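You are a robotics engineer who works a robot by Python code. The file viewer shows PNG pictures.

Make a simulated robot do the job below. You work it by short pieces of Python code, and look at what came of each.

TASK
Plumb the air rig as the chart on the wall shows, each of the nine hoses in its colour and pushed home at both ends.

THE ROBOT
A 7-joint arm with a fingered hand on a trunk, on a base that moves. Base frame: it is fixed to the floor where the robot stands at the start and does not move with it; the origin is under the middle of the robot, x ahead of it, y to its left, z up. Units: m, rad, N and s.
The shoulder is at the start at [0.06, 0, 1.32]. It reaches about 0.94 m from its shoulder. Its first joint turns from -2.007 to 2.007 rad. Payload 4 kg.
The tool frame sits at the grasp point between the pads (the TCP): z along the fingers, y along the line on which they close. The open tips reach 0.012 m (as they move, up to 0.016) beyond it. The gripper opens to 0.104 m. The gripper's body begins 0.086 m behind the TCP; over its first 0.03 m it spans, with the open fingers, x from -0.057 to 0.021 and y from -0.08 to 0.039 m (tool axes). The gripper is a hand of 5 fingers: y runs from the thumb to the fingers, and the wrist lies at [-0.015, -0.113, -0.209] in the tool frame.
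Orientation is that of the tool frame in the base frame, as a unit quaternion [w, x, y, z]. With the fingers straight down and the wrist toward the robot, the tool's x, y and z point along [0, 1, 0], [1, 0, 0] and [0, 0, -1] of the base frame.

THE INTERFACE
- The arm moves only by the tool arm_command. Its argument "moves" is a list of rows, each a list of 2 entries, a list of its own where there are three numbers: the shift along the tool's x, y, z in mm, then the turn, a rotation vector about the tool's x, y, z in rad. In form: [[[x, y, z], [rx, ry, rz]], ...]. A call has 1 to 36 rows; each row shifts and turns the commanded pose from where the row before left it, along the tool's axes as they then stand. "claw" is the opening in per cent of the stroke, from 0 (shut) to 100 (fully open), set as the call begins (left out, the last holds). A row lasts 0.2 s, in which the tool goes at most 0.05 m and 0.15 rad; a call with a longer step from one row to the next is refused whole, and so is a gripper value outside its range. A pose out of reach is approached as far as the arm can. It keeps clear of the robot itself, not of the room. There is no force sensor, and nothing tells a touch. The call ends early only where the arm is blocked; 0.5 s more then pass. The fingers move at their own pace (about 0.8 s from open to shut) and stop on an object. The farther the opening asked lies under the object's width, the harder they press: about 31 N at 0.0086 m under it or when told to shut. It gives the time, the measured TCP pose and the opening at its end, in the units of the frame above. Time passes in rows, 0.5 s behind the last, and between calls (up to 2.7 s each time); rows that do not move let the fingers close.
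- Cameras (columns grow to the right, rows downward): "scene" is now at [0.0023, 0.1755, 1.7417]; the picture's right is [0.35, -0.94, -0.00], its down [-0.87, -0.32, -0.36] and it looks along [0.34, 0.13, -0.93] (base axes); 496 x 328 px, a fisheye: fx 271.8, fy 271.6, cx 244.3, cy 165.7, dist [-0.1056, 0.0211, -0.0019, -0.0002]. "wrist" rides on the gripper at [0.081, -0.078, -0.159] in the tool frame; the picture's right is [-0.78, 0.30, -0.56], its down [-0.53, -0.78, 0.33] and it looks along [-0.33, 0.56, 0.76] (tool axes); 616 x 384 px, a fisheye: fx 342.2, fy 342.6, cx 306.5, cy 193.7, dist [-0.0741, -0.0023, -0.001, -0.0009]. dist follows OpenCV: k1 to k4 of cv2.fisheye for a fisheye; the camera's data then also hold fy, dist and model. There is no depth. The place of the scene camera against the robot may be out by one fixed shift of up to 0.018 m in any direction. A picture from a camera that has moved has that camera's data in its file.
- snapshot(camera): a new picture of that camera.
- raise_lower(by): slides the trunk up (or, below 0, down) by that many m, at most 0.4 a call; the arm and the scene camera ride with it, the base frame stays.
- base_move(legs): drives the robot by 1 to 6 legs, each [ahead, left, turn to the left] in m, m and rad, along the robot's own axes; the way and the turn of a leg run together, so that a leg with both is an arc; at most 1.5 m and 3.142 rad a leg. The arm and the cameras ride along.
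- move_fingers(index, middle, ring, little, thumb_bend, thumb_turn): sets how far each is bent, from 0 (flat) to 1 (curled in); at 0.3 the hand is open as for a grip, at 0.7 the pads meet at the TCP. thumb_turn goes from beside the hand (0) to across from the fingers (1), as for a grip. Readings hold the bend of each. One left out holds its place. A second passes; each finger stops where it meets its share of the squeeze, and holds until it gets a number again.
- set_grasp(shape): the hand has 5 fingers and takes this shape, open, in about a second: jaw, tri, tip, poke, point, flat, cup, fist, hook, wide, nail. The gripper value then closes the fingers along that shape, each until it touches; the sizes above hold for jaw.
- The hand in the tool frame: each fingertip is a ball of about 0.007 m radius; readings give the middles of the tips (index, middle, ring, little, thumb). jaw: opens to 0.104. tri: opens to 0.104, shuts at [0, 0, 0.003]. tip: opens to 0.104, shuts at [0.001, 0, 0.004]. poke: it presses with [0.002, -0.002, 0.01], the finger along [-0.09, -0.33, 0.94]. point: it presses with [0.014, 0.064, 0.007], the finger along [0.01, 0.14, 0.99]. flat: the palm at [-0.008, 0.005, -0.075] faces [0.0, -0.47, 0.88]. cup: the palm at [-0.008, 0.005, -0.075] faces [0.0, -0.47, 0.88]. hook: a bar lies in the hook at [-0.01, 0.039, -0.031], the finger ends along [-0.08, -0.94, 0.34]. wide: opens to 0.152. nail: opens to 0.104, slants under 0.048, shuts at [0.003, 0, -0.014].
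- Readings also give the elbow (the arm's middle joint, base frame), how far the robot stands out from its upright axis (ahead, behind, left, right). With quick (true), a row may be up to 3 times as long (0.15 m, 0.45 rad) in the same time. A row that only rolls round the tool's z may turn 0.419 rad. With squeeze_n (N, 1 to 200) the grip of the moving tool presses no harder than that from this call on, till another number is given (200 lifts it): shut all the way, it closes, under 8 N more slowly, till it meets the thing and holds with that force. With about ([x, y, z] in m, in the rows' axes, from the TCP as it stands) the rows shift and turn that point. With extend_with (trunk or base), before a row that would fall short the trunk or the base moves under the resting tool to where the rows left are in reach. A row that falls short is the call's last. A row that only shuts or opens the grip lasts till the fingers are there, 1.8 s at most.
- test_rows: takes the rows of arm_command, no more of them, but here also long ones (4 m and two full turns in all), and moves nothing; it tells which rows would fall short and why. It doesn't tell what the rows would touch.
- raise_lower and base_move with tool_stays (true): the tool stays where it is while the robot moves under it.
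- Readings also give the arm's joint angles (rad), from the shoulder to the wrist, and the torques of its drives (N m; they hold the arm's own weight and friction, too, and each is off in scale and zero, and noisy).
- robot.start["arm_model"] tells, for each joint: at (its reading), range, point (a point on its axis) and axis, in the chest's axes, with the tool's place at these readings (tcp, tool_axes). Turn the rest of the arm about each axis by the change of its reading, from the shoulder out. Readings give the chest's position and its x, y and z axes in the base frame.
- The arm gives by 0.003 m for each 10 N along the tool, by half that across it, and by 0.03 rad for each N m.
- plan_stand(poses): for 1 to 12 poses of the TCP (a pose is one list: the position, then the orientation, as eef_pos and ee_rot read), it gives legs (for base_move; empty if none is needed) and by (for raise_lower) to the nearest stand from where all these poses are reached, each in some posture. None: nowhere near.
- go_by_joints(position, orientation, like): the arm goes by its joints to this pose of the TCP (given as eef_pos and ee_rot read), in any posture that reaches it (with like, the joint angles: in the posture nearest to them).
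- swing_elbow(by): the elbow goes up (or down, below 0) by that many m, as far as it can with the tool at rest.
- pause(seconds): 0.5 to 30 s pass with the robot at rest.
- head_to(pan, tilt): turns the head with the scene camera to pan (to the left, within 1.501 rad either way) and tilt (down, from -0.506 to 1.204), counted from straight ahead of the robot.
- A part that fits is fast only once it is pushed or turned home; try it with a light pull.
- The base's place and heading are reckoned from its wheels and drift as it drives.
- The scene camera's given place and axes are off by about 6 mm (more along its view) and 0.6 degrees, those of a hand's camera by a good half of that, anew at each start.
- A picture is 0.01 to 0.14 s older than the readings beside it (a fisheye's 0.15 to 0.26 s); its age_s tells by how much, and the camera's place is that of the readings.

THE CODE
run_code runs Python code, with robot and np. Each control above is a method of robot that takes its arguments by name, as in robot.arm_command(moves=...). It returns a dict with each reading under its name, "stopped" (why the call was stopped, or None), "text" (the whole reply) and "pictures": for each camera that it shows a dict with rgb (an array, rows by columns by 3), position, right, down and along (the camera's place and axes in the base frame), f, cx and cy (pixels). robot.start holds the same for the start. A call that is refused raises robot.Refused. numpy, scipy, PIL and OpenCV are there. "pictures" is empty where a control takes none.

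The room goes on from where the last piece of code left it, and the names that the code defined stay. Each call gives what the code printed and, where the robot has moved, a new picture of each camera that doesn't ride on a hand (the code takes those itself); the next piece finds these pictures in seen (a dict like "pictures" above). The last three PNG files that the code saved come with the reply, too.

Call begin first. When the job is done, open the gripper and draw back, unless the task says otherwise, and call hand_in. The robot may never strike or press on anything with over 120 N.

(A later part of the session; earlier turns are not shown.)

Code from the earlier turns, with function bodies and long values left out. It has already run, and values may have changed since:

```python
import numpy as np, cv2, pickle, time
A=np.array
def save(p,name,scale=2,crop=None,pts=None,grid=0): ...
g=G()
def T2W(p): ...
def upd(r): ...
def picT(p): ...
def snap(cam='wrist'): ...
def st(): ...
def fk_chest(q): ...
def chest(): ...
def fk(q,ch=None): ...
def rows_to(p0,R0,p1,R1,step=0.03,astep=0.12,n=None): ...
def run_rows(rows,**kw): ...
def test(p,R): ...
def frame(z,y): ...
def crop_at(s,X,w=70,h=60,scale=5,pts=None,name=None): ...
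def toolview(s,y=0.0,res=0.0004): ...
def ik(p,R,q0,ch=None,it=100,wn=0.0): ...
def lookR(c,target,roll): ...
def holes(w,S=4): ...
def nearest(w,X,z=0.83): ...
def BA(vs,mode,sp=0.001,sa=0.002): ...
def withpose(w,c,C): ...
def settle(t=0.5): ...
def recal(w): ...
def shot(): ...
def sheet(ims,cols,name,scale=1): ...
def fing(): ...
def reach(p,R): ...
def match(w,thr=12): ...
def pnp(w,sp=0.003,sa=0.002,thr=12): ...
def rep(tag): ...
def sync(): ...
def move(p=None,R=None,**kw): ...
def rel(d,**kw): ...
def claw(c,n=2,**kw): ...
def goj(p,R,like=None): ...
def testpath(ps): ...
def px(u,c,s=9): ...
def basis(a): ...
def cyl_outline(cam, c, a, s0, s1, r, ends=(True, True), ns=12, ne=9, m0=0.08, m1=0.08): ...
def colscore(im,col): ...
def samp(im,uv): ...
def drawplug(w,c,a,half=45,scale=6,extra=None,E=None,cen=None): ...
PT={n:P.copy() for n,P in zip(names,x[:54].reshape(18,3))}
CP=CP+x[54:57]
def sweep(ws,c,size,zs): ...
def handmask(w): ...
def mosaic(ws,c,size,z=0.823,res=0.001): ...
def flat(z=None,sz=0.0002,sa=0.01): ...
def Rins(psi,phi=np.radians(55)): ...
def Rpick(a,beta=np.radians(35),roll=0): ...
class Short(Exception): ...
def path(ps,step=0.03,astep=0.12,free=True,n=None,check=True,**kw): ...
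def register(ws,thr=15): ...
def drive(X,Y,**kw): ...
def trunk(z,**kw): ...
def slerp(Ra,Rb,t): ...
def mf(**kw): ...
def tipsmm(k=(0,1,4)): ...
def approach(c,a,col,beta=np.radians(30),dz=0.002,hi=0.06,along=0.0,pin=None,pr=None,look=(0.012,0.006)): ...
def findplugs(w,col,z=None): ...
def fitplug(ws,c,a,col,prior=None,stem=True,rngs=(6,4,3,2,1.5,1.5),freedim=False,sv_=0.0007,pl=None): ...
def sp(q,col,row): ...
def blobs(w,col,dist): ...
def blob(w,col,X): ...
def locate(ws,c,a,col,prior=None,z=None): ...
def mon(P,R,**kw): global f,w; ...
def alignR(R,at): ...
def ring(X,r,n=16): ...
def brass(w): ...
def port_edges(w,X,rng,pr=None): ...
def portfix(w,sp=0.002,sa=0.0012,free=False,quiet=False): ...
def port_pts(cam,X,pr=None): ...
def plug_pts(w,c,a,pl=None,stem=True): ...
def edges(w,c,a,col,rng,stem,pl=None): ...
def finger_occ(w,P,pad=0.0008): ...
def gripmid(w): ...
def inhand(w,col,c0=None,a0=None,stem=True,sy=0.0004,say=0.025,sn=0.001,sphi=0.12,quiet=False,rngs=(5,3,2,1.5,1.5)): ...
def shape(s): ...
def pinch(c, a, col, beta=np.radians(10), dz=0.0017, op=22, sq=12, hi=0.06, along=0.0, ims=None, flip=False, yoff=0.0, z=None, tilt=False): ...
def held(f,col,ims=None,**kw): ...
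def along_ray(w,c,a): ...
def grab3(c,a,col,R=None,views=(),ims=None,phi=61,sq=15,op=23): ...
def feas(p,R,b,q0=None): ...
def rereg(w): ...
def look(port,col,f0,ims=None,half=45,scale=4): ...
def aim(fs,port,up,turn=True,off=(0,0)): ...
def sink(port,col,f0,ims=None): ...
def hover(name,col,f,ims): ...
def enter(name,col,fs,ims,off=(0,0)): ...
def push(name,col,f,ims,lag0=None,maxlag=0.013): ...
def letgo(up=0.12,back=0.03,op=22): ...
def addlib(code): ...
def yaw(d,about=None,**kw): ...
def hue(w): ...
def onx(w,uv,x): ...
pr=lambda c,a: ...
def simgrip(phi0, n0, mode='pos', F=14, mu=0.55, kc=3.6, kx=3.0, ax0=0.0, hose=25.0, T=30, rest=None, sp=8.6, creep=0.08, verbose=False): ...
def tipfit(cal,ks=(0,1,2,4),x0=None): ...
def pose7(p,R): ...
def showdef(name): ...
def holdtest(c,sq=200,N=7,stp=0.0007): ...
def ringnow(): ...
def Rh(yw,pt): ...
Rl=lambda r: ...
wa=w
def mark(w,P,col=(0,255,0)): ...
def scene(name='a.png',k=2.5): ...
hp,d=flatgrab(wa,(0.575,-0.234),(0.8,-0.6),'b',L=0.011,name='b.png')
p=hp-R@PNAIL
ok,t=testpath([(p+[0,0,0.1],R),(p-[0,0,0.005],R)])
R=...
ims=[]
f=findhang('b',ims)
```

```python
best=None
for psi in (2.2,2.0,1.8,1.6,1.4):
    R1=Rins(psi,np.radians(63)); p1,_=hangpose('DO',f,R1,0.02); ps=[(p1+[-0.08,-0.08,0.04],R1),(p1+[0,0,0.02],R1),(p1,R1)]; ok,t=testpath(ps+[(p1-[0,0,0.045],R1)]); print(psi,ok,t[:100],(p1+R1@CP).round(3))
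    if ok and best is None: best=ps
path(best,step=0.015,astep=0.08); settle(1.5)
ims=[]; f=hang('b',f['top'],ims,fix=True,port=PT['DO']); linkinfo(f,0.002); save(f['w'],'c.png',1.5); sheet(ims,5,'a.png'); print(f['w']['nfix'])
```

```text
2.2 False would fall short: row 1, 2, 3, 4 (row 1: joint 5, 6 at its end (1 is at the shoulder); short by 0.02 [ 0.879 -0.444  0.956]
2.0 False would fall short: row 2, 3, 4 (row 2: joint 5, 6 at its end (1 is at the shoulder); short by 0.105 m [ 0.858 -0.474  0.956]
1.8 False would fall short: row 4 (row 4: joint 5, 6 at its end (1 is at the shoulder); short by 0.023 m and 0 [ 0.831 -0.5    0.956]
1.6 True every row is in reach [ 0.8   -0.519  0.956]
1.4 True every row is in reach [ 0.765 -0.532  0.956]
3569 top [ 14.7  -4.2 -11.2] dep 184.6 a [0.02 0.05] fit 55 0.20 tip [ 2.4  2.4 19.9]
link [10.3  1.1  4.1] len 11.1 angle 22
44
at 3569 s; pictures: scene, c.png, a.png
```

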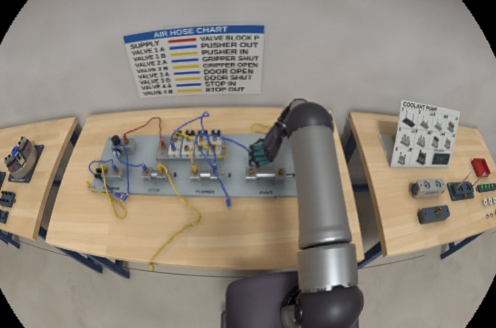

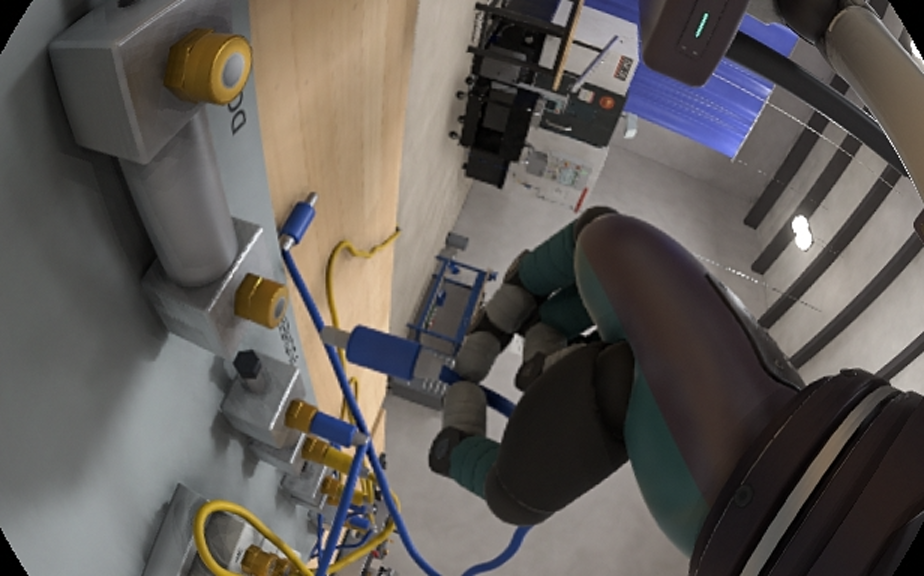

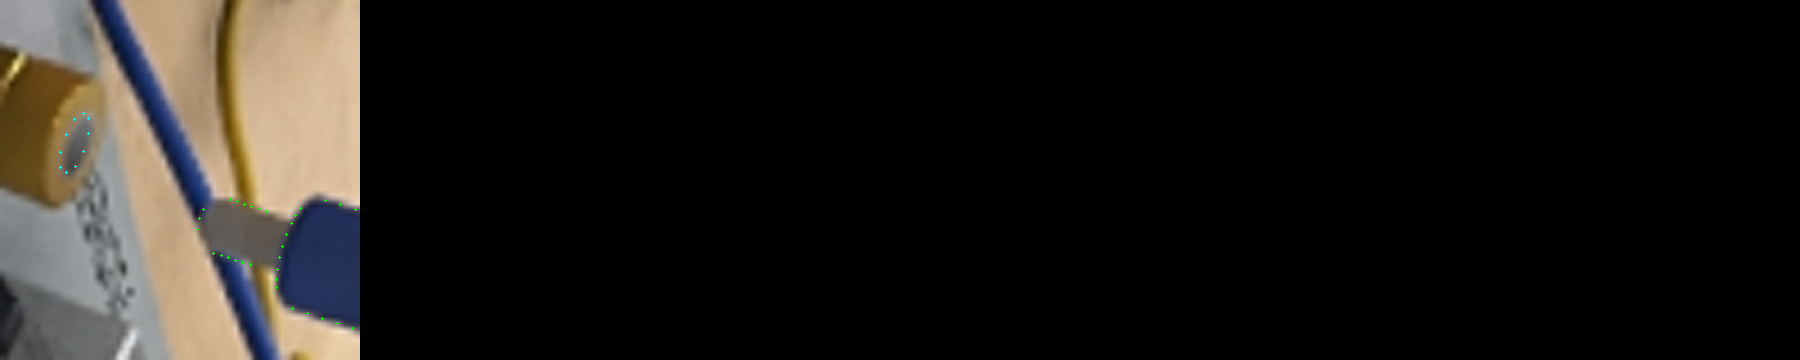

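```python
f=enter4('DO','b',f,ims,b=0.0015,tries=4); f=pushhose('DO','b',f,ims); sheet(ims[-10:],5,'a.png'); save(f['w'],'c.png',1.5)
```

```text
try 0 b 1.5 [-0.9 -0.   2. ] top [ 14.9  -4.7 -11.8] a [-0.02  0.04]
   ex 2.0 up 0.4 side -0.2 dep 1.5 da [0.01 0.03] F [ 0.2  0.1 -1. ]
   ex 4.5 up -0.9 side -0.0 dep 1.0 da [0.01 0.04] F [-0.1  0.4 -2.4]
   ex 7.0 up -2.9 side -0.1 dep 0.1 da [0.   0.03] F [ 0.   0.2 -3.6]
   ex 9.5 up -3.1 side 0.0 dep -0.4 da [-0.01  0.03] F [ 0.4  0.1 -5.3]
   ex 12.0 up -3.8 side -0.0 dep 0.1 da [0. 0.] F [-0.2  0.6 -7.7]
IN DO
3586 gap 6.7 scan 6.8 dz 1.8 a [-0.02  0.04] fit 40 33 grip-c [ 0.6  4.3 27.9] tq -19.6
3588 gap 6.7 scan 7.0 dz 1.8 a [-0.03  0.03] fit 40 29 grip-c [ 0.5  3.6 28.5] tq -19.88
   F [ 0.4  0.8 -7.6] [[3.6, 3.2, -14.2], [3.1, -10.9, -15.0]]
3590 gap 6.5 scan 6.8 dz 2.0 a [-0.01  0.04] fit 41 30 grip-c [ 0.3  4.3 27.4] tq -18.07
   F [ -0.9   1.2 -10.3] [[3.9, 1.7, -13.7], [3.1, -10.9, -15.0]]
3592 gap 6.3 scan 6.6 dz 2.0 a [0.01 0.05] fit 41 30 grip-c [-0.7  5.4 26.2] tq -15.74
   F [ -0.2   1.7 -15.1] [[3.9, 1.7, -13.7], [3.1, -10.9, -15.0]]
3594 gap 6.3 scan 6.6 dz 2.0 a [-0.02  0.03] fit 40 33 grip-c [-0.1  6.2 26.1] tq -15.6
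   F [ -0.3   2.2 -15.3] [[3.9, 1.7, -13.7], [3.1, -10.9, -15.0]]
3596 gap 6.0 scan 6.8 dz 1.6 a [ 0.01 -0.01] fit 41 31 grip-c [-0.6  5.9 26.5] tq -14.68
   F [  0.4   2.4 -18.3] [[3.2, 3.2, -14.7], [3.1, -10.9, -15.0]]
DO NOT home
at 3597 s; pictures: scene, a.png, c.png
```

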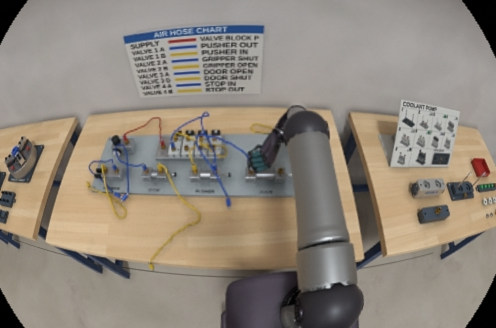

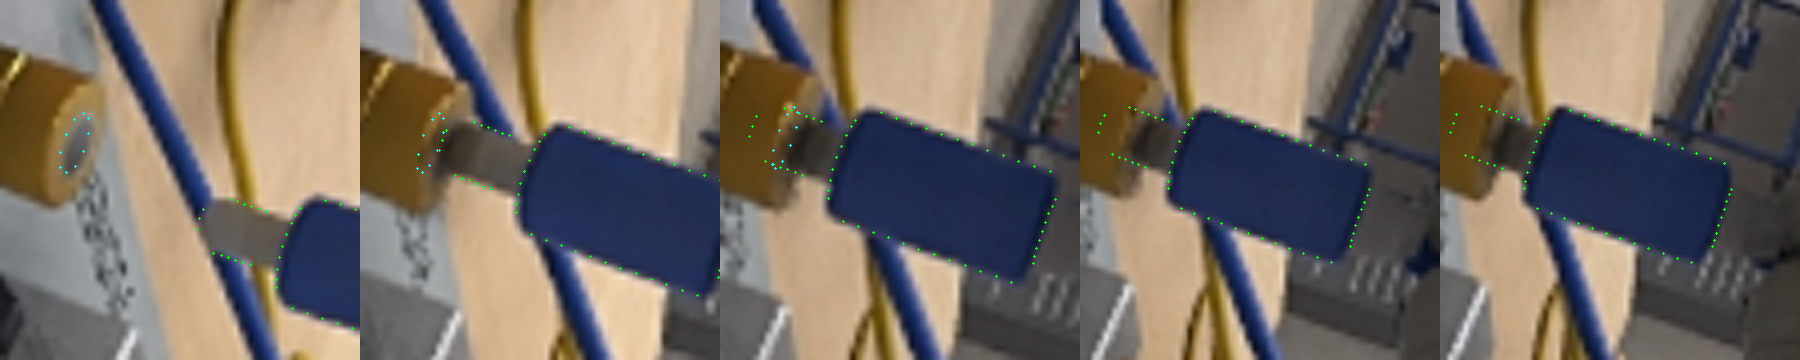

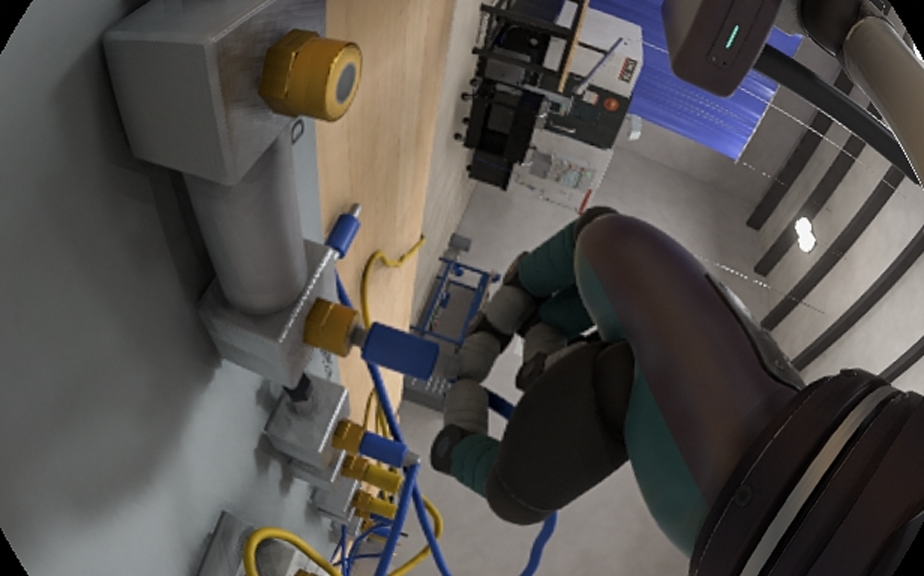

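```python
addlib('''
def rock(name,col,f,tq0=None,Fz=7,amps=(0.002,0.003,0.004)):
    port=PT[name]; tq0=g.tq0 if tq0 is None else tq0; p=g.cp.copy(); dp1,dw1=give([0,0,-1]); g0=f['gap']
    for r in amps:
        F=force(tq0); p=p+dp1*np.clip(Fz+F[2],-5,5)
        path([(p,None)]+[(p+r*A([np.cos(t),np.sin(t),0]),None) for t in np.linspace(0,2*np.pi,9)]+[(p,None)],free=False,check=False,step=0.004); f=seat(port,col,f); print('   rock %.0f F'%(r*1000),force(tq0).round(1))
        if f['gap']<0.0055: break
    return f
''')
f=rock('DO','b',f)
if f['gap']<0.0058: f=pushhose('DO','b',f,ims)
sheet(ims[-5:],5,'a.png')
```

```text
3600 gap 5.9 scan 6.8 dz 2.0 a [-0.03 -0.04] fit 40 32 grip-c [ 1.1  6.8 28.1] tq -20.16
   rock 2 F [ 0.2  2.4 -6.8]
3603 gap 6.1 scan 6.8 dz 2.2 a [-0.03 -0.01] fit 38 30 grip-c [-0.4  7.1 28.4] tq -20.62
   rock 3 F [-0.9  1.8 -5.4]
3606 gap 6.2 scan 6.8 dz 1.8 a [-0.03 -0.  ] fit 41 29 grip-c [ 0.3  6.7 27.7] tq -19.19
   rock 4 F [-1.1  2.9 -7.8]
at 3606 s; pictures: scene, a.png
```

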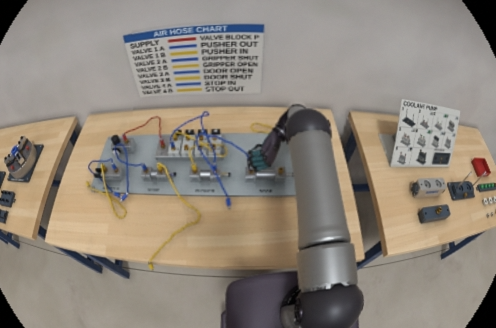

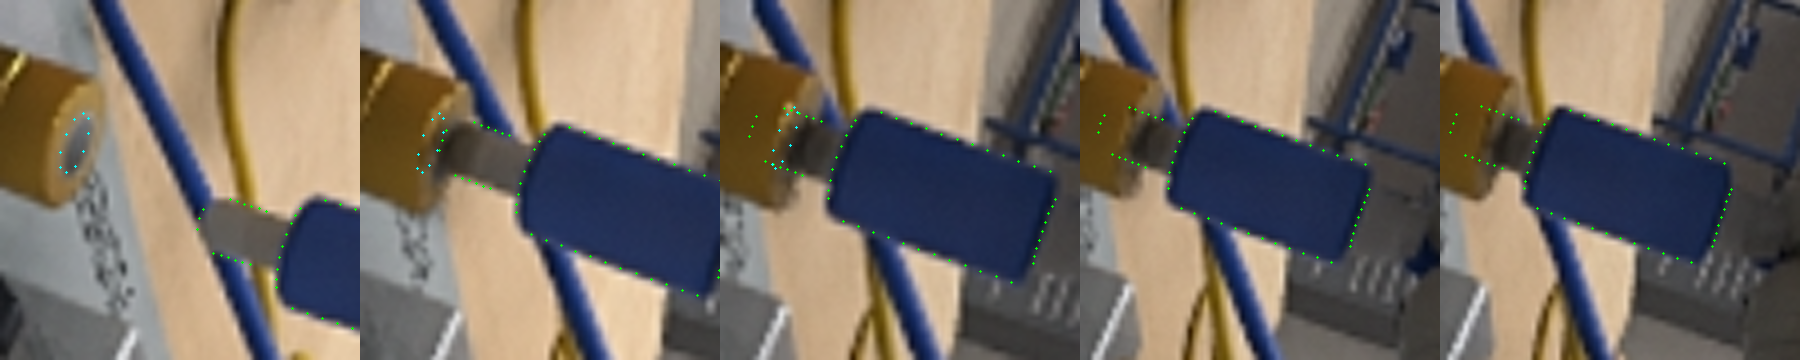

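```python
addlib('''
def pushhose(name,col,f,ims,tq0=None,Fmax=18,n=14,release=True,opn=30,Fok=11,kl=0.0009):
    port=PT[name]; tq0=g.tq0 if tq0 is None else tq0; f=seat(port,col,f,ims); p=g.cp.copy(); Rc=g.cR.copy(); dp1,dw1=give([0,0,-1]); y=unit(Rc[:,1]*[1,1,0]); h=np.cross(y,[0,0,1.]); ok=0; F=force(tq0); r0=f['rel'].copy()
    for k in range(n):
        Fl=F*[1,1,0]; m=np.linalg.norm(Fl); l=np.cross([0,0,1.],unit((port-f['w']['position'])*[1,1,0]))
        p=p+l*(f['a']@l)*0.02-Fl*kl*min(1,2.5/max(m,1e-6))+(dp1*(3 if F[2]>-12 else 1.5)-[0,0,0.0008])*(1 if m<1.5 or ok else 0)*(1 if k or F[2]>-5 else 0)
        path([(p,None)]+[(p+0.0013*(h*i+y*j),None) for i,j in ((1,0),(0,1),(-1,0),(0,-1),(0,0))],free=False,check=False,step=0.004); f=seat(port,col,f); F=force(tq0); print('   F',F.round(1))
        if f['gap']<0.0026 and f['n']>18: ok+=1
        if (ok and F[2]<-Fok) or ok>=4 or F[2]<-Fmax or np.linalg.norm(f['a'][:2])>0.2: break
        if f['rel'][2]<r0[2]-0.005 or np.linalg.norm((f['rel']-r0)[:2])>0.009: print('link folds'); break
    ims.append(drawplug(f['w'],f['c'],f['a'],45,4,cen=port+[0,0,0.018]))
    move(p+dp1*F[2]*0.75+[0,0,0.001],None,free=False,check=False,step=0.004)
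    if ok and release:
        claw(opn,3); move(g.cp-g.cR[:,2]*0.04+[0,0,0.012],None,step=0.012,check=False); f=seat(port,col,f,ims)
        if f['gap']<0.003: DONE.add(name)
    print(name,'HOME' if name in DONE else 'NOT home'); return f
''')
f=pushhose('DO','b',f,ims); sheet(ims[-5:],5,'a.png')
```

```text
3606 gap 6.2 scan 6.8 dz 1.8 a [-0.04  0.01] fit 41 30 grip-c [ 0.1  7.2 27.7] tq -19.37
3608 gap 6.1 scan 6.6 dz 2.0 a [-0.02  0.02] fit 41 30 grip-c [-0.4  6.  28. ] tq -19.87
   F [-0.8  1.3 -6.8]
3610 gap 6.0 scan 6.4 dz 1.8 a [-0.01  0.02] fit 40 33 grip-c [ 0.2  5.5 27.1] tq -18.61
   F [ 0.1  1.  -9.8]
3612 gap 5.5 scan 5.8 dz 2.0 a [-0.01  0.04] fit 40 30 grip-c [ 0.5  4.2 26.9] tq -17.36
   F [  0.2   0.6 -12. ]
3614 gap 4.5 scan 4.6 dz 1.8 a [-0.01  0.05] fit 41 31 grip-c [ 0.8  3.8 27.8] tq -18.08
   F [ -0.4   0.9 -10.5]
3616 gap 0.9 scan 1.0 dz 1.4 a [0.01 0.06] fit 39 31 grip-c [ 0.3  3.7 28.5] tq -19.25
   F [-0.   0.7 -8.4]
3618 gap 0.8 scan 1.2 dz 1.2 a [0.01 0.04] fit 40 27 grip-c [ 0.7  2.8 28.3] tq -16.94
   F [ -0.1   0.9 -12.8]
3622 gap 0.7 scan 1.4 dz -0.4 a [ 0.02 -0.01] fit 40 37 grip-c [  0.3 -34.3  60.3] tq -23.24
DO HOME
at 3622 s; pictures: scene, a.png
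```

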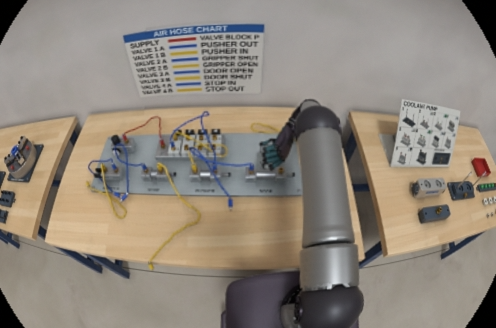

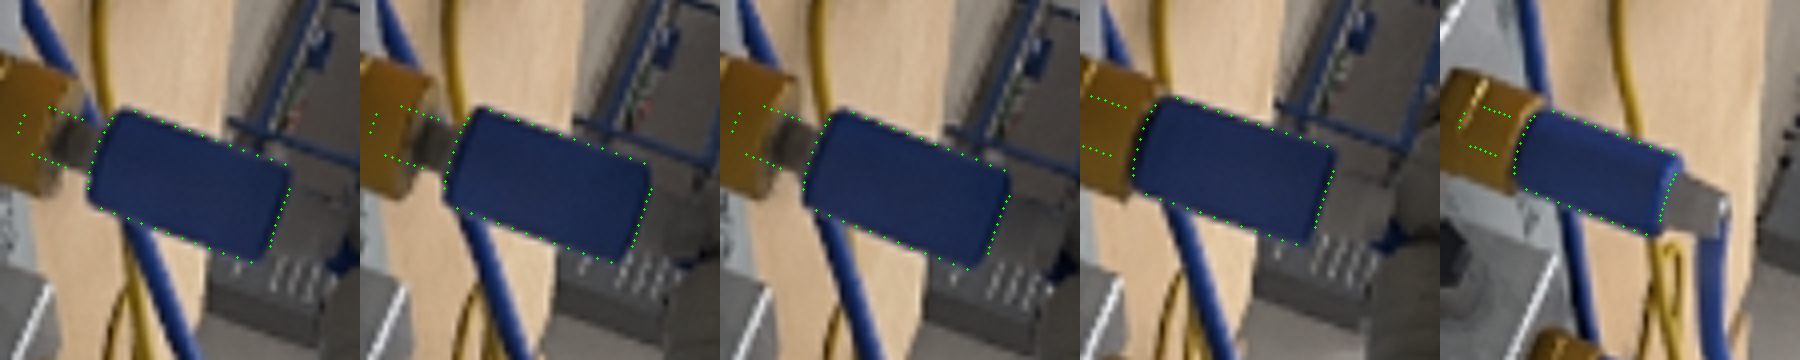

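```python
rel([0,0,0.10],check=False)
w=look_top((0.90,-0.50),size=(0.40,0.26),psi=-0.8,h=0.33,res=0.0004,px=(260,110)); save(w,'c.png',2); print(g.p)
```

```text
[ 0.7658 -0.6939  0.9942]
at 3629 s; pictures: scene, b.png, c.png
```

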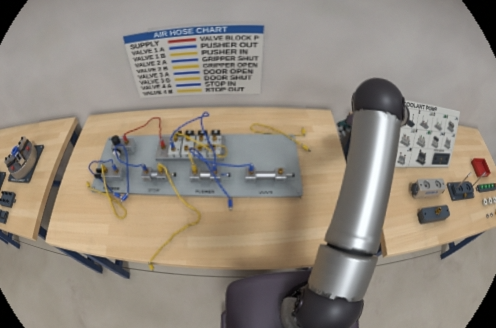

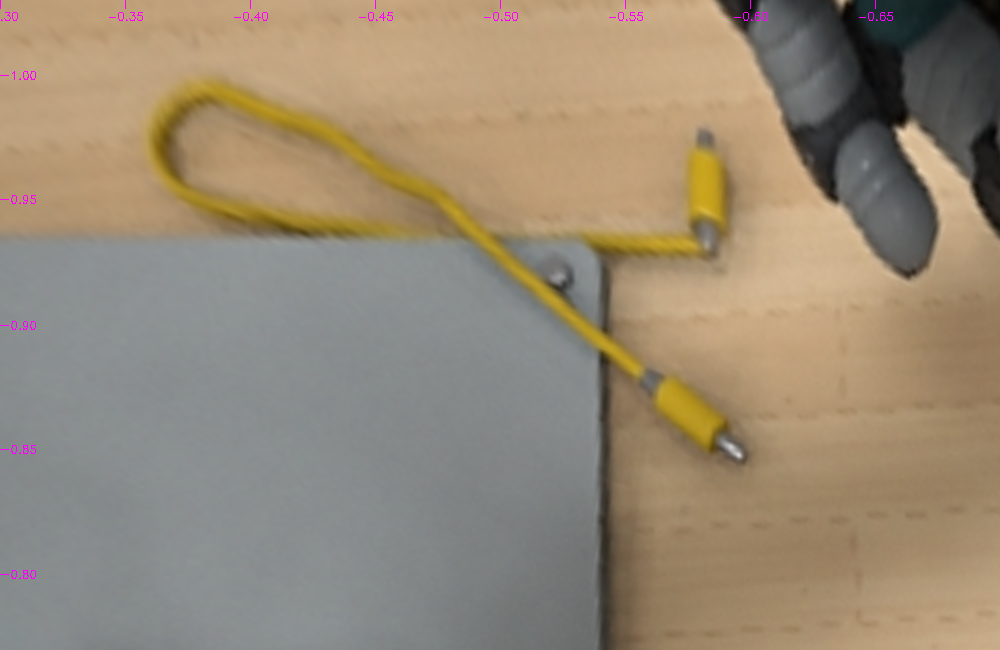

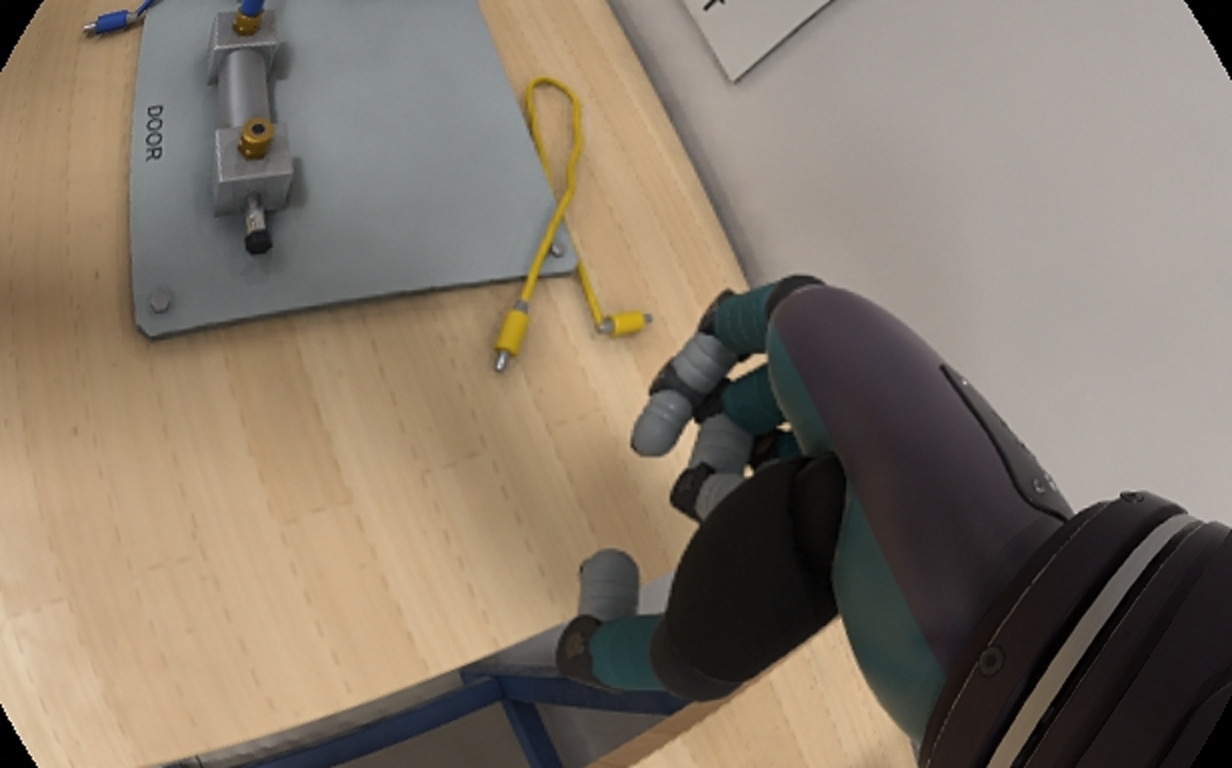

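```python
fly(A([0.75,-0.58,1.0]),Rins(-1.8,0.0))
R=Rins(-2.29,np.radians(-20)); fly(A([0.89,-0.54,0.93])-R@PNAIL,R); w=shot(); topview(w,(0.89,-0.545),(0.12,0.12),0.0002,z=0.833,name='b.png',marks=[(0.897,-0.535)]); print(g.q.round(2))
```

```text
[-0.17  1.18 -0.46  1.31 -1.46 -0.15  2.49]
at 3634 s; pictures: scene, b.png
```

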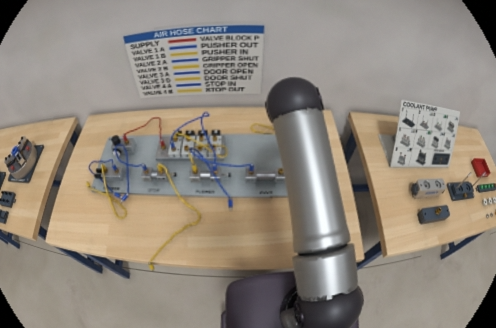

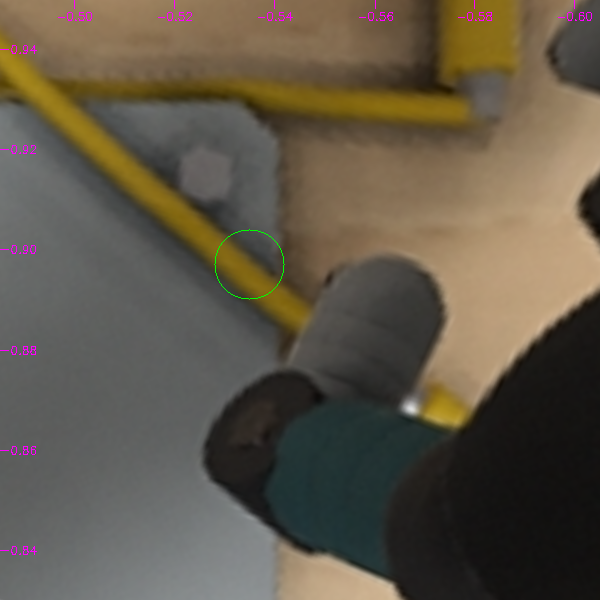

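```python
R=npinch(A([0.8945,-0.5345,0.8373]),A([0.64,0.77,0]),beta=20,op=14)
pin=g.cp+g.cR@PNAIL; R2=Rins(-2.7,np.radians(-15))
ps=[(pin+[0,0,0.03],g.cR),(A([0.84,-0.59,0.90]),g.cR),(A([0.72,-0.62,0.89]),R2),(A([0.60,-0.62,0.86]),R2),(A([0.56,-0.63,0.84]),R2),(A([0.555,-0.632,0.831]),R2)]
ok,t=testpath([(p-R@PNAIL,R) for p,R in ps]); print(ok,t[:200])
if ok:
    ringto(ps,step=0.015); letgo(18,0.07)
    w=look_top((0.66,-0.58),size=(0.26,0.40),psi=-0.9,h=0.36,res=0.00045,px=(230,150)); save(w,'c.png',1.5)
```

```text
touch after 9 mm, F -3.9, z 0.8241
npinch gap 15.6 [[5.0, 2.1, -13.4], [-8.5, -4.1, -48.4], [3.1, -13.5, -14.9]]
True every row is in reach
at 3661 s; pictures: scene, b.png, c.png
```

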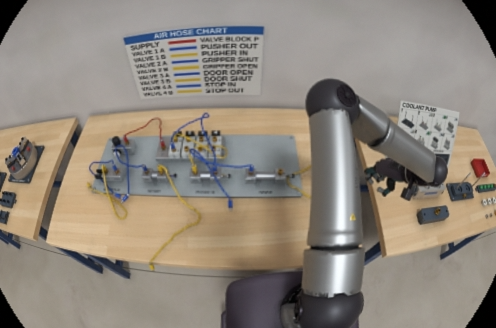

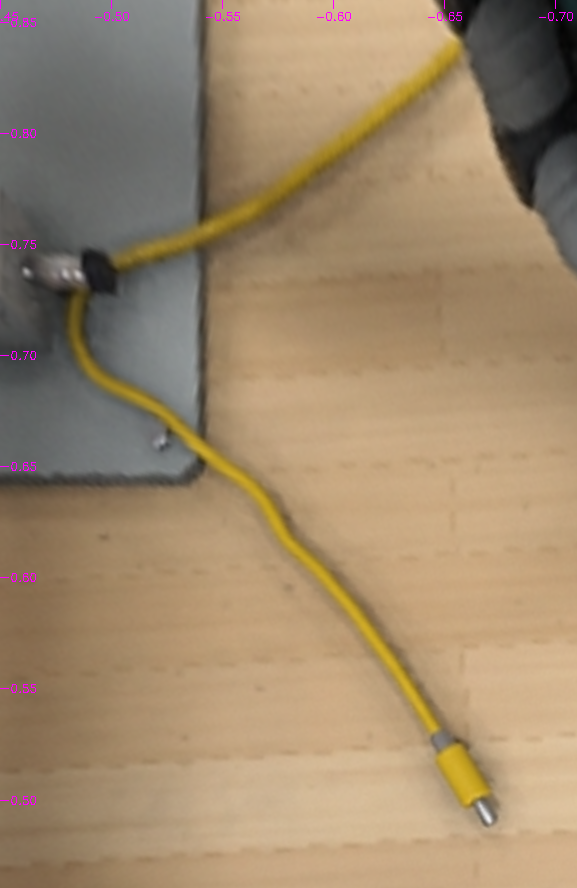

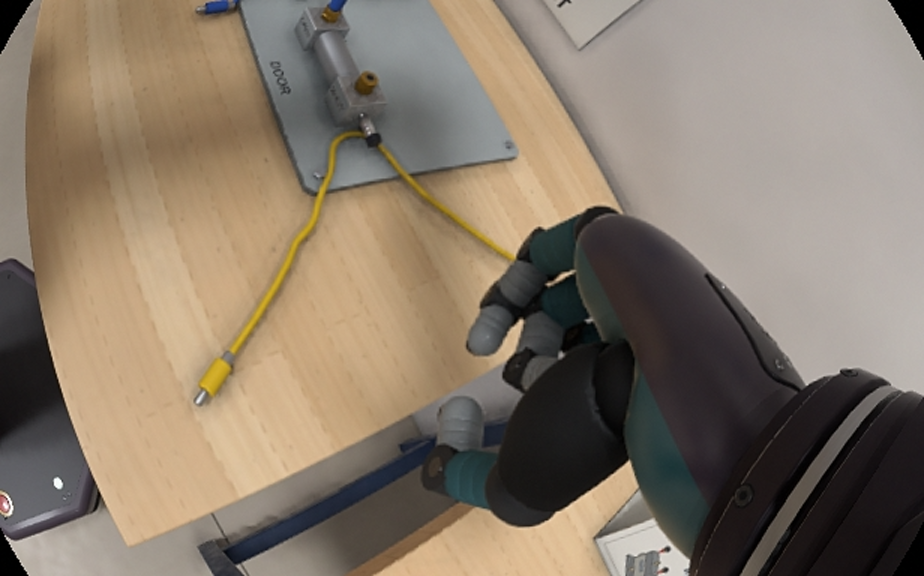

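```python
fly(A([0.62,-0.55,1.08]),Rins(-0.9,0)); 
w=look_top((0.78,-0.62),size=(0.32,0.36),psi=-2.0,h=0.36,res=0.00045,px=(220,170)); save(w,'c.png',1.5); print(g.p)
```

```text
[ 0.6355 -0.6064  1.0278]
at 3667 s; pictures: scene, b.png, c.png
```

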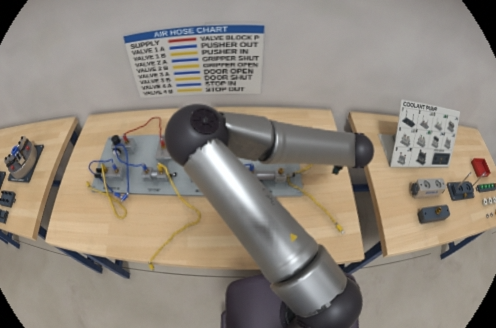

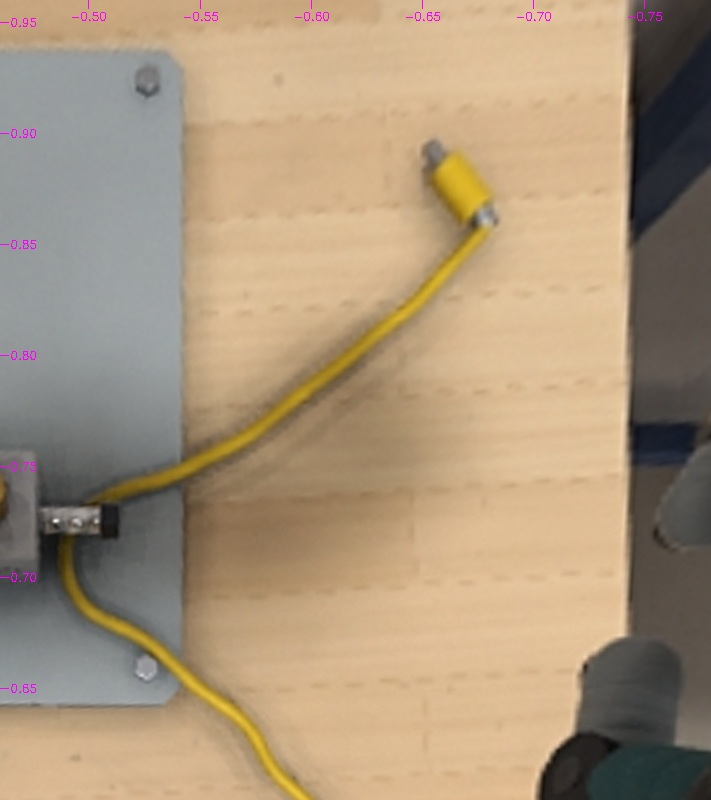

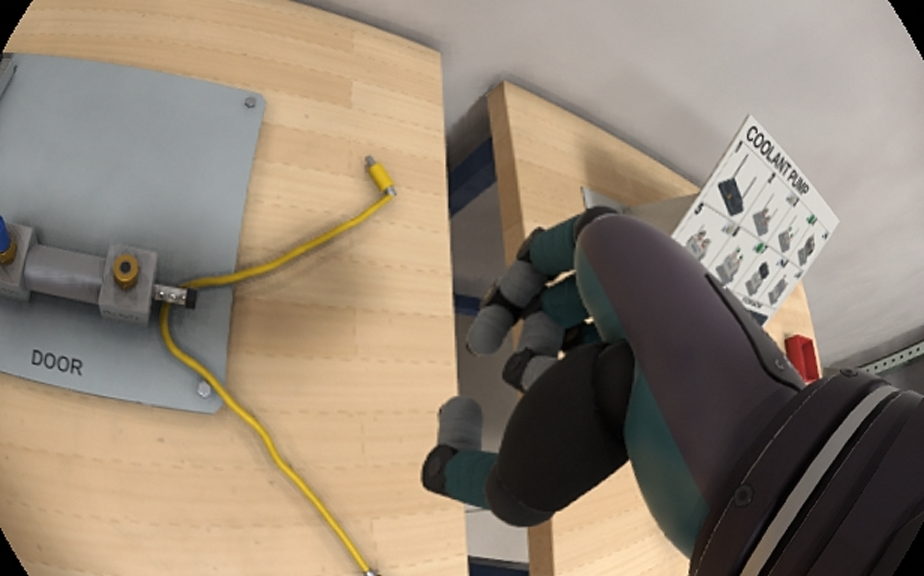

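```python
w=look_top((0.53,-0.645),size=(0.14,0.14),psi=0.2,h=0.25,res=0.0002,px=(200,170))
hp,d=flatgrab(wa,(0.511,-0.659),(-0.87,-0.5),'y',L=0.0115,name='b.png')
R=npinch(hp,d,beta=25,op=16,good=True)
pin=g.cp+g.cR@PNAIL
ps=[(pin+[0,0,0.02],g.cR),(pin+[-0.04,-0.03,0.05],g.cR),(pin+[-0.10,-0.07,0.06],g.cR)]
ok,t=testpath([(p-R@PNAIL,R) for p,R in ps]); print(ok,t[:200]); ringto(ps,step=0.012); w=shot(); save(w,'c.png',1.5); s=scene('a.png')
```

```text
found [ 0.5094 -0.6592  0.8273] [-0.85 -0.52 -0.  ] 48 0.24
kink 4 d [-0.81 -0.58  0.  ] psi 0.62 hp [ 0.5366 -0.6416  0.8274]
posture [ 0.83  1.22  0.64  1.43 -0.51  1.48 -2.08]
touch after 8 mm, F -3.8, z 0.8148
npinch gap 19.8 [[3.7, 4.5, -14.5], [-9.5, -4.4, -46.7], [3.3, -15.3, -15.0]]
True every row is in reach
at 3692 s; pictures: scene, b.png, c.png, a.png
```

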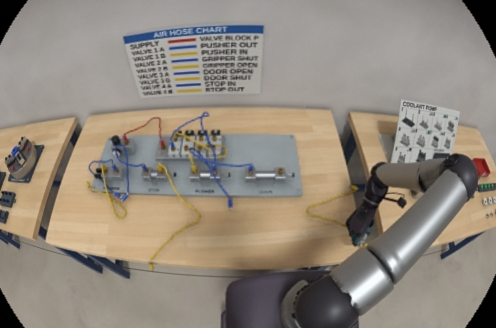

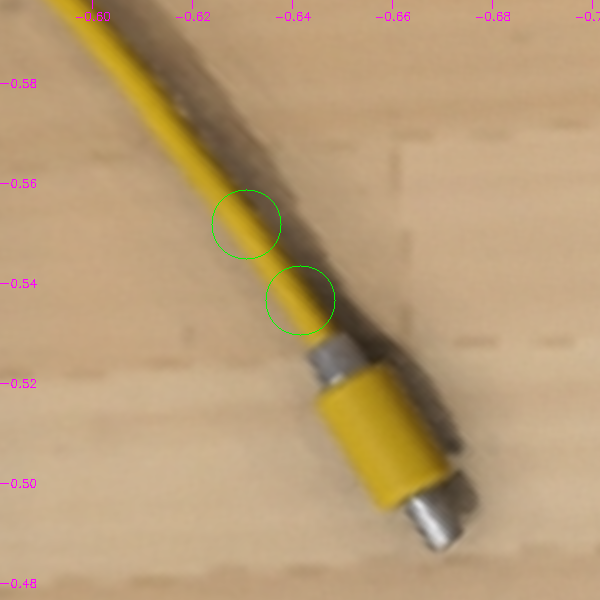

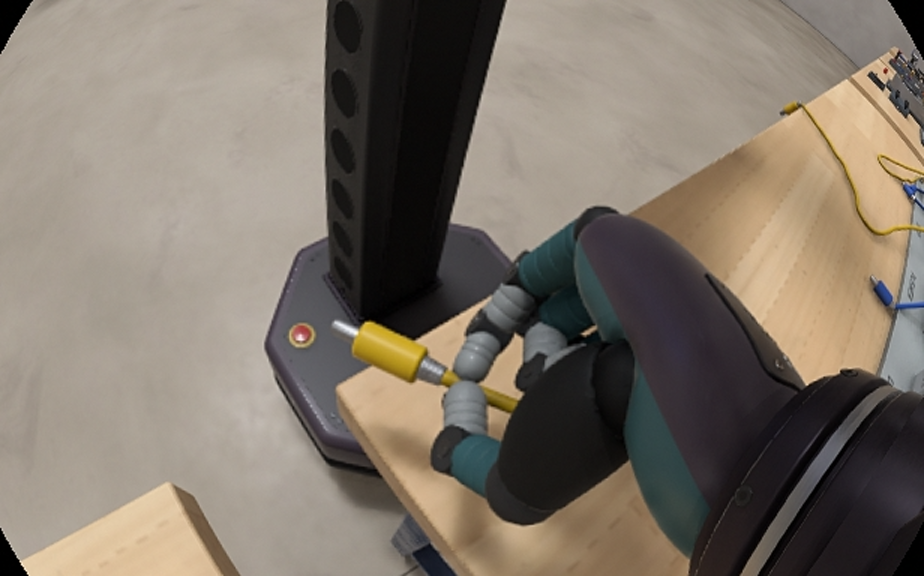

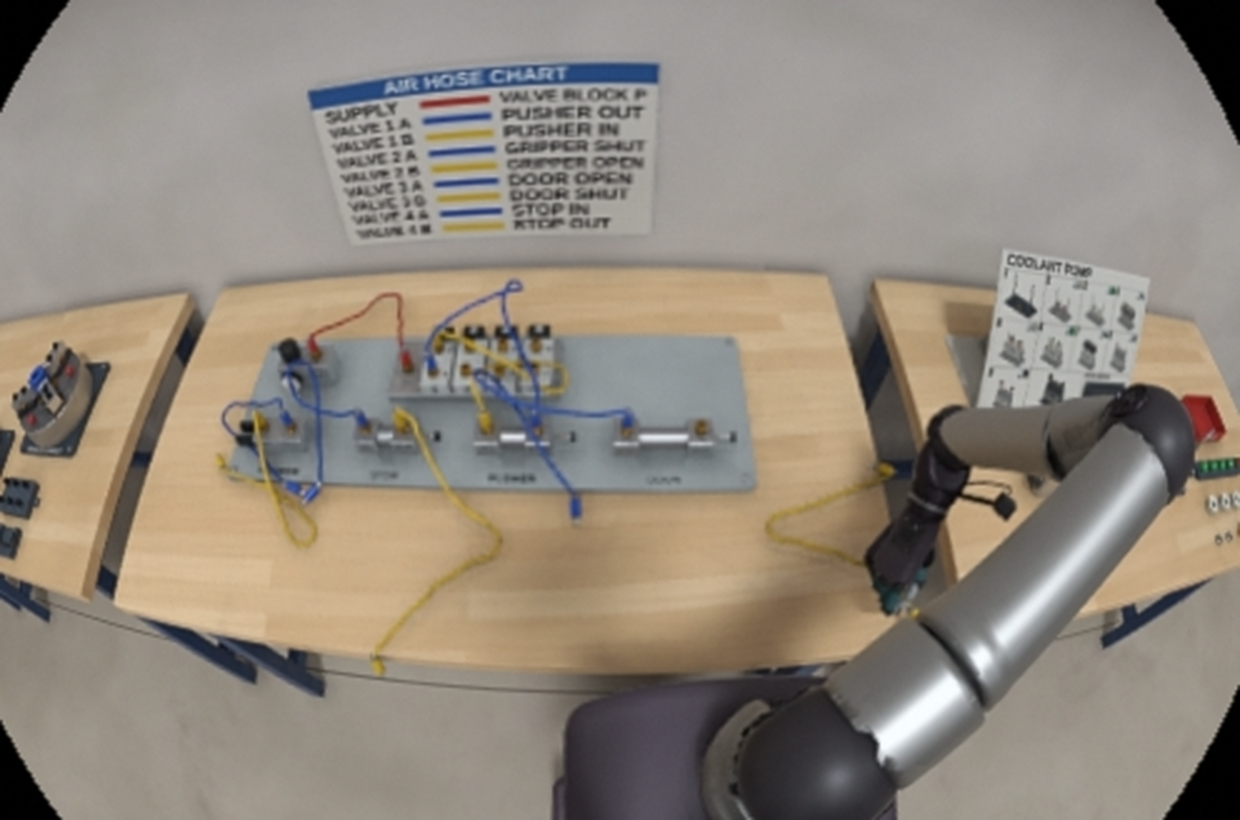

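```python
ps=[(A([0.50,-0.60,0.95]),Rins(0.5,np.radians(0))),(A([0.56,-0.48,1.02]),Rins(0.1,np.radians(20))),(A([0.60,-0.38,1.05]),Rins(-0.7,np.radians(25))),(A([0.62,-0.34,1.03]),Rins(-1.5,np.radians(30)))]
ok,t=testpath([(p-R@PNAIL,R) for p,R in ps]); print(ok,t[:300])
if ok: ringto(ps,step=0.015,astep=0.08); settle(1); w=shot(); save(w,'c.png',1.5); s=scene('a.png'); print(tipsmm(),g.q.round(2))
```

```text
True every row is in reach
[[3.9, 3.0, -13.2], [-8.3, -1.5, -58.5], [2.6, -11.5, -14.3]] [-0.04  0.69  0.68  2.09  1.44 -1.07 -1.48]
at 3703 s; pictures: scene, c.png, a.png
```

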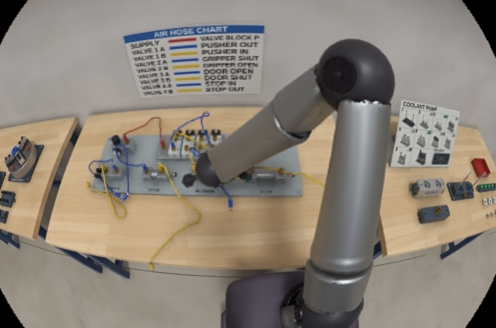

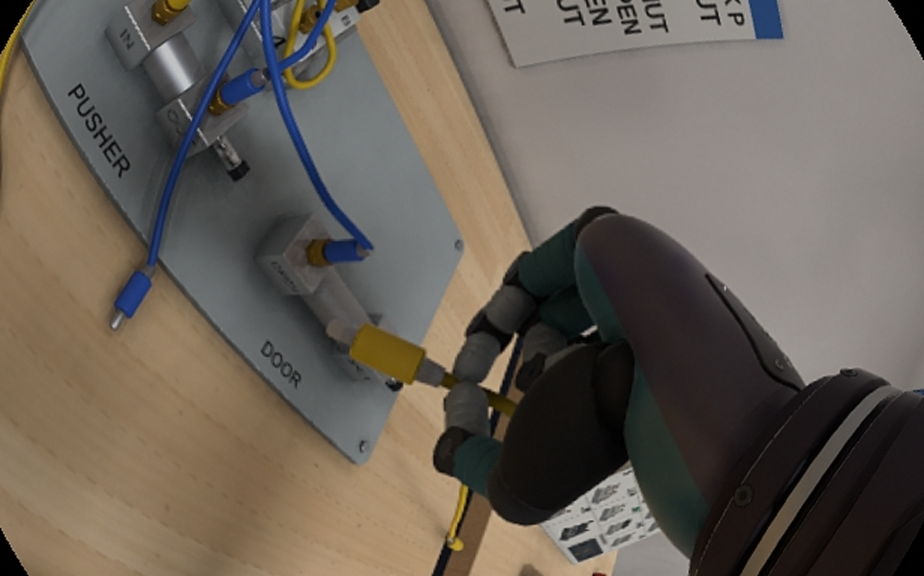

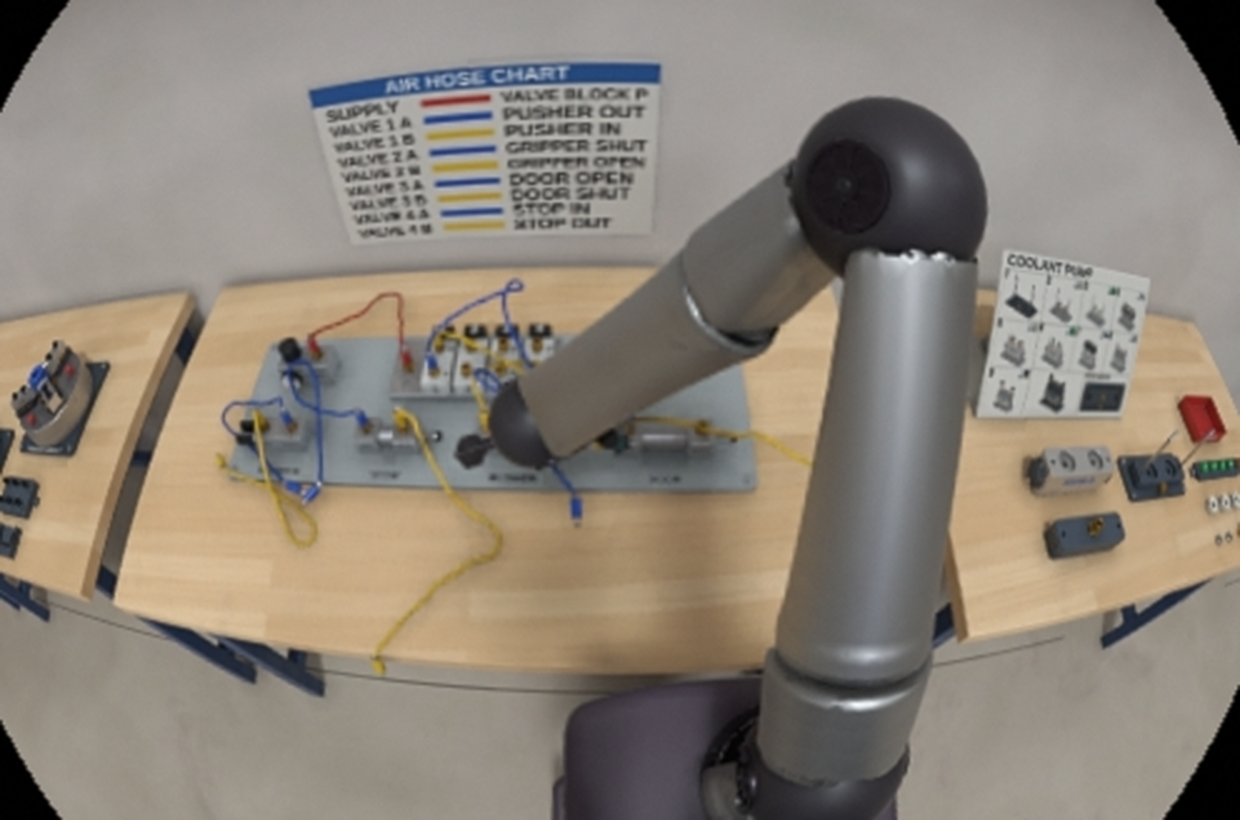

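```python
R=Rins(-1.5,np.radians(10))
ps=[(A([0.62,-0.48,1.10]),R),(A([0.62,-0.60,1.25]),R),(A([0.62,-0.60,1.32]),R),(A([0.62,-0.42,1.32]),R)]
ok,t=testpath([(p-R@PNAIL,R) for p,R in ps]); print(ok,t[:300])
if ok: ringto(ps,step=0.015,astep=0.08); settle(1.5); w=shot(); save(w,'c.png',1.5); s=scene('a.png'); print(tipsmm(),g.q.round(2))
```

```text
True every row is in reach
[[3.9, 3.0, -13.2], [-8.3, -1.5, -58.5], [2.6, -11.5, -14.3]] [ 1.35  0.56  2.03  1.85  2.09 -1.17 -2.4 ]
at 3716 s; pictures: scene, c.png, a.png
```

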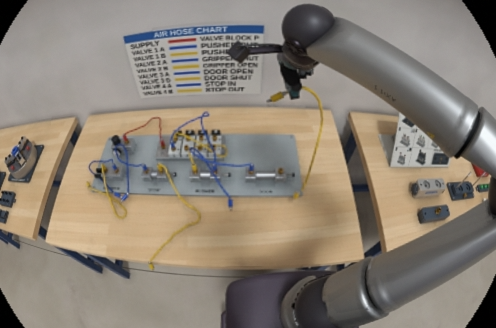

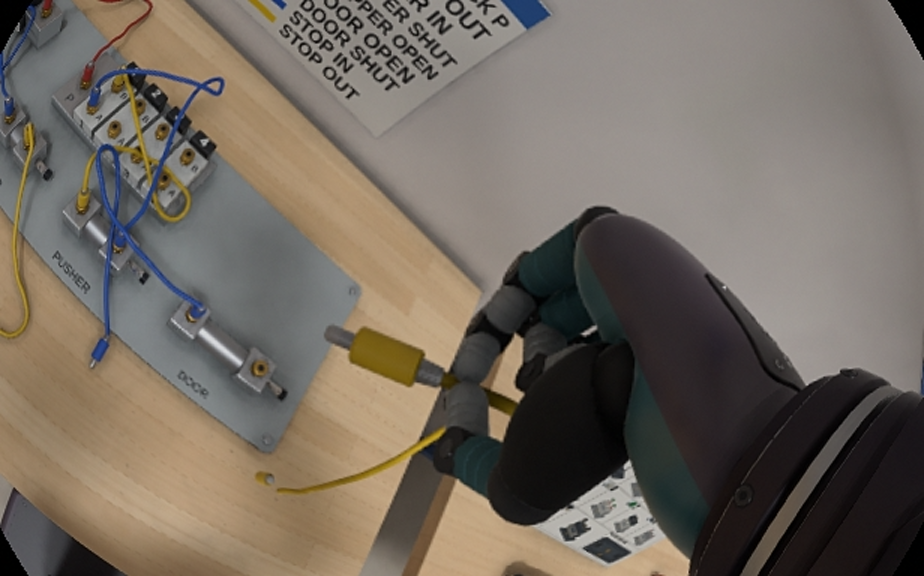

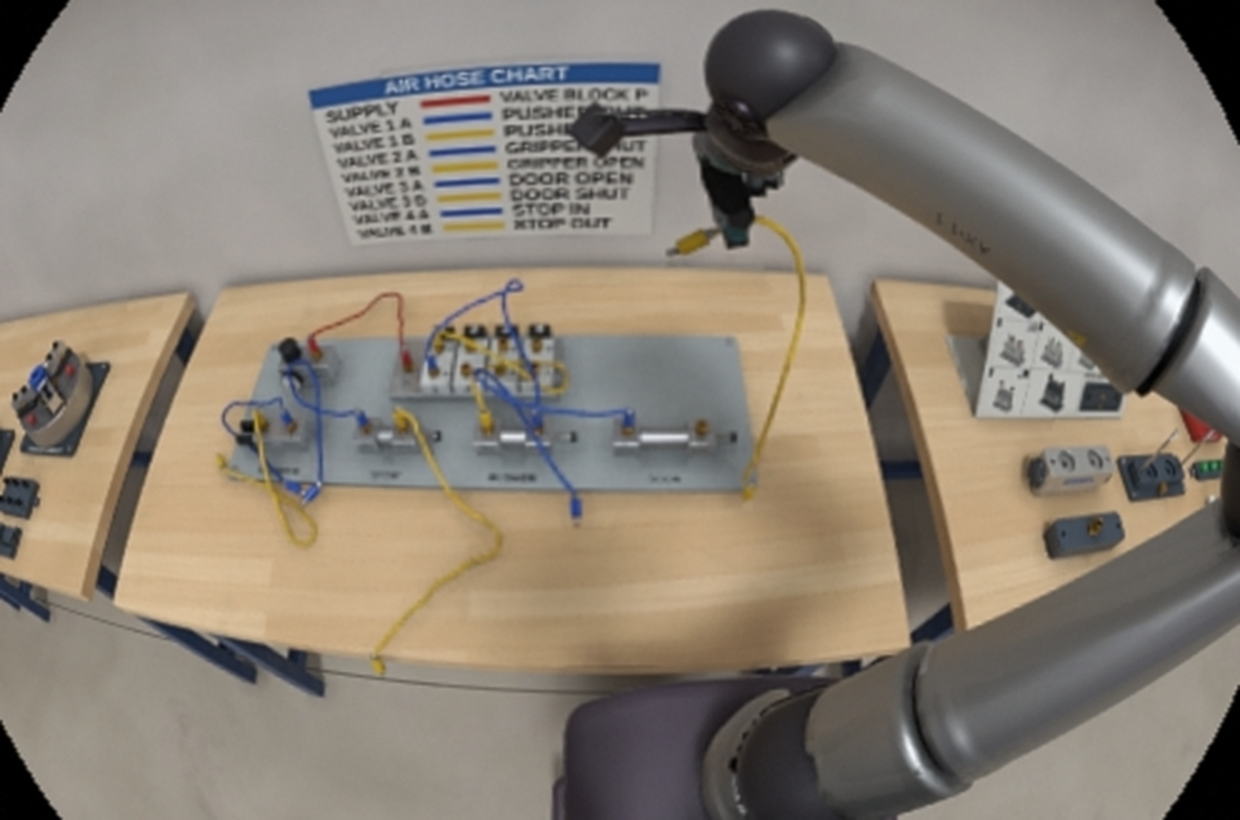

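```python
R=Rins(-1.5,np.radians(10))
ps=[(A([0.58,-0.33,1.26]),R),(A([0.59,-0.34,1.15]),R),(A([0.65,-0.39,1.05]),Rins(-1.5,np.radians(35)))]
ok,t=testpath([(p-R@PNAIL,R) for p,R in ps]); print(ok,t[:300])
ringto(ps,step=0.015,astep=0.08); settle(1); ims=[]
at=A([np.cos(np.radians(25)),0,np.sin(np.radians(25))]); f=stiffit('y',PNAIL+at*0.033+[0,-0.003,0],at,ims,sa=0.3,sd=0.01,rngs=(12,9,6,4,3,2,1.5)); save(f['w'],'c.png',1.5); sheet(ims,5,'a.png')
```

```text
True every row is in reach
3727 ct [31.5 -6.6 -2.7] at [0.84 0.08 0.54] a [0.06 0.38] fit 57 0.15 tip [ 0.643  -0.3652  0.9996]
at 3727 s; pictures: scene, c.png, a.png
```

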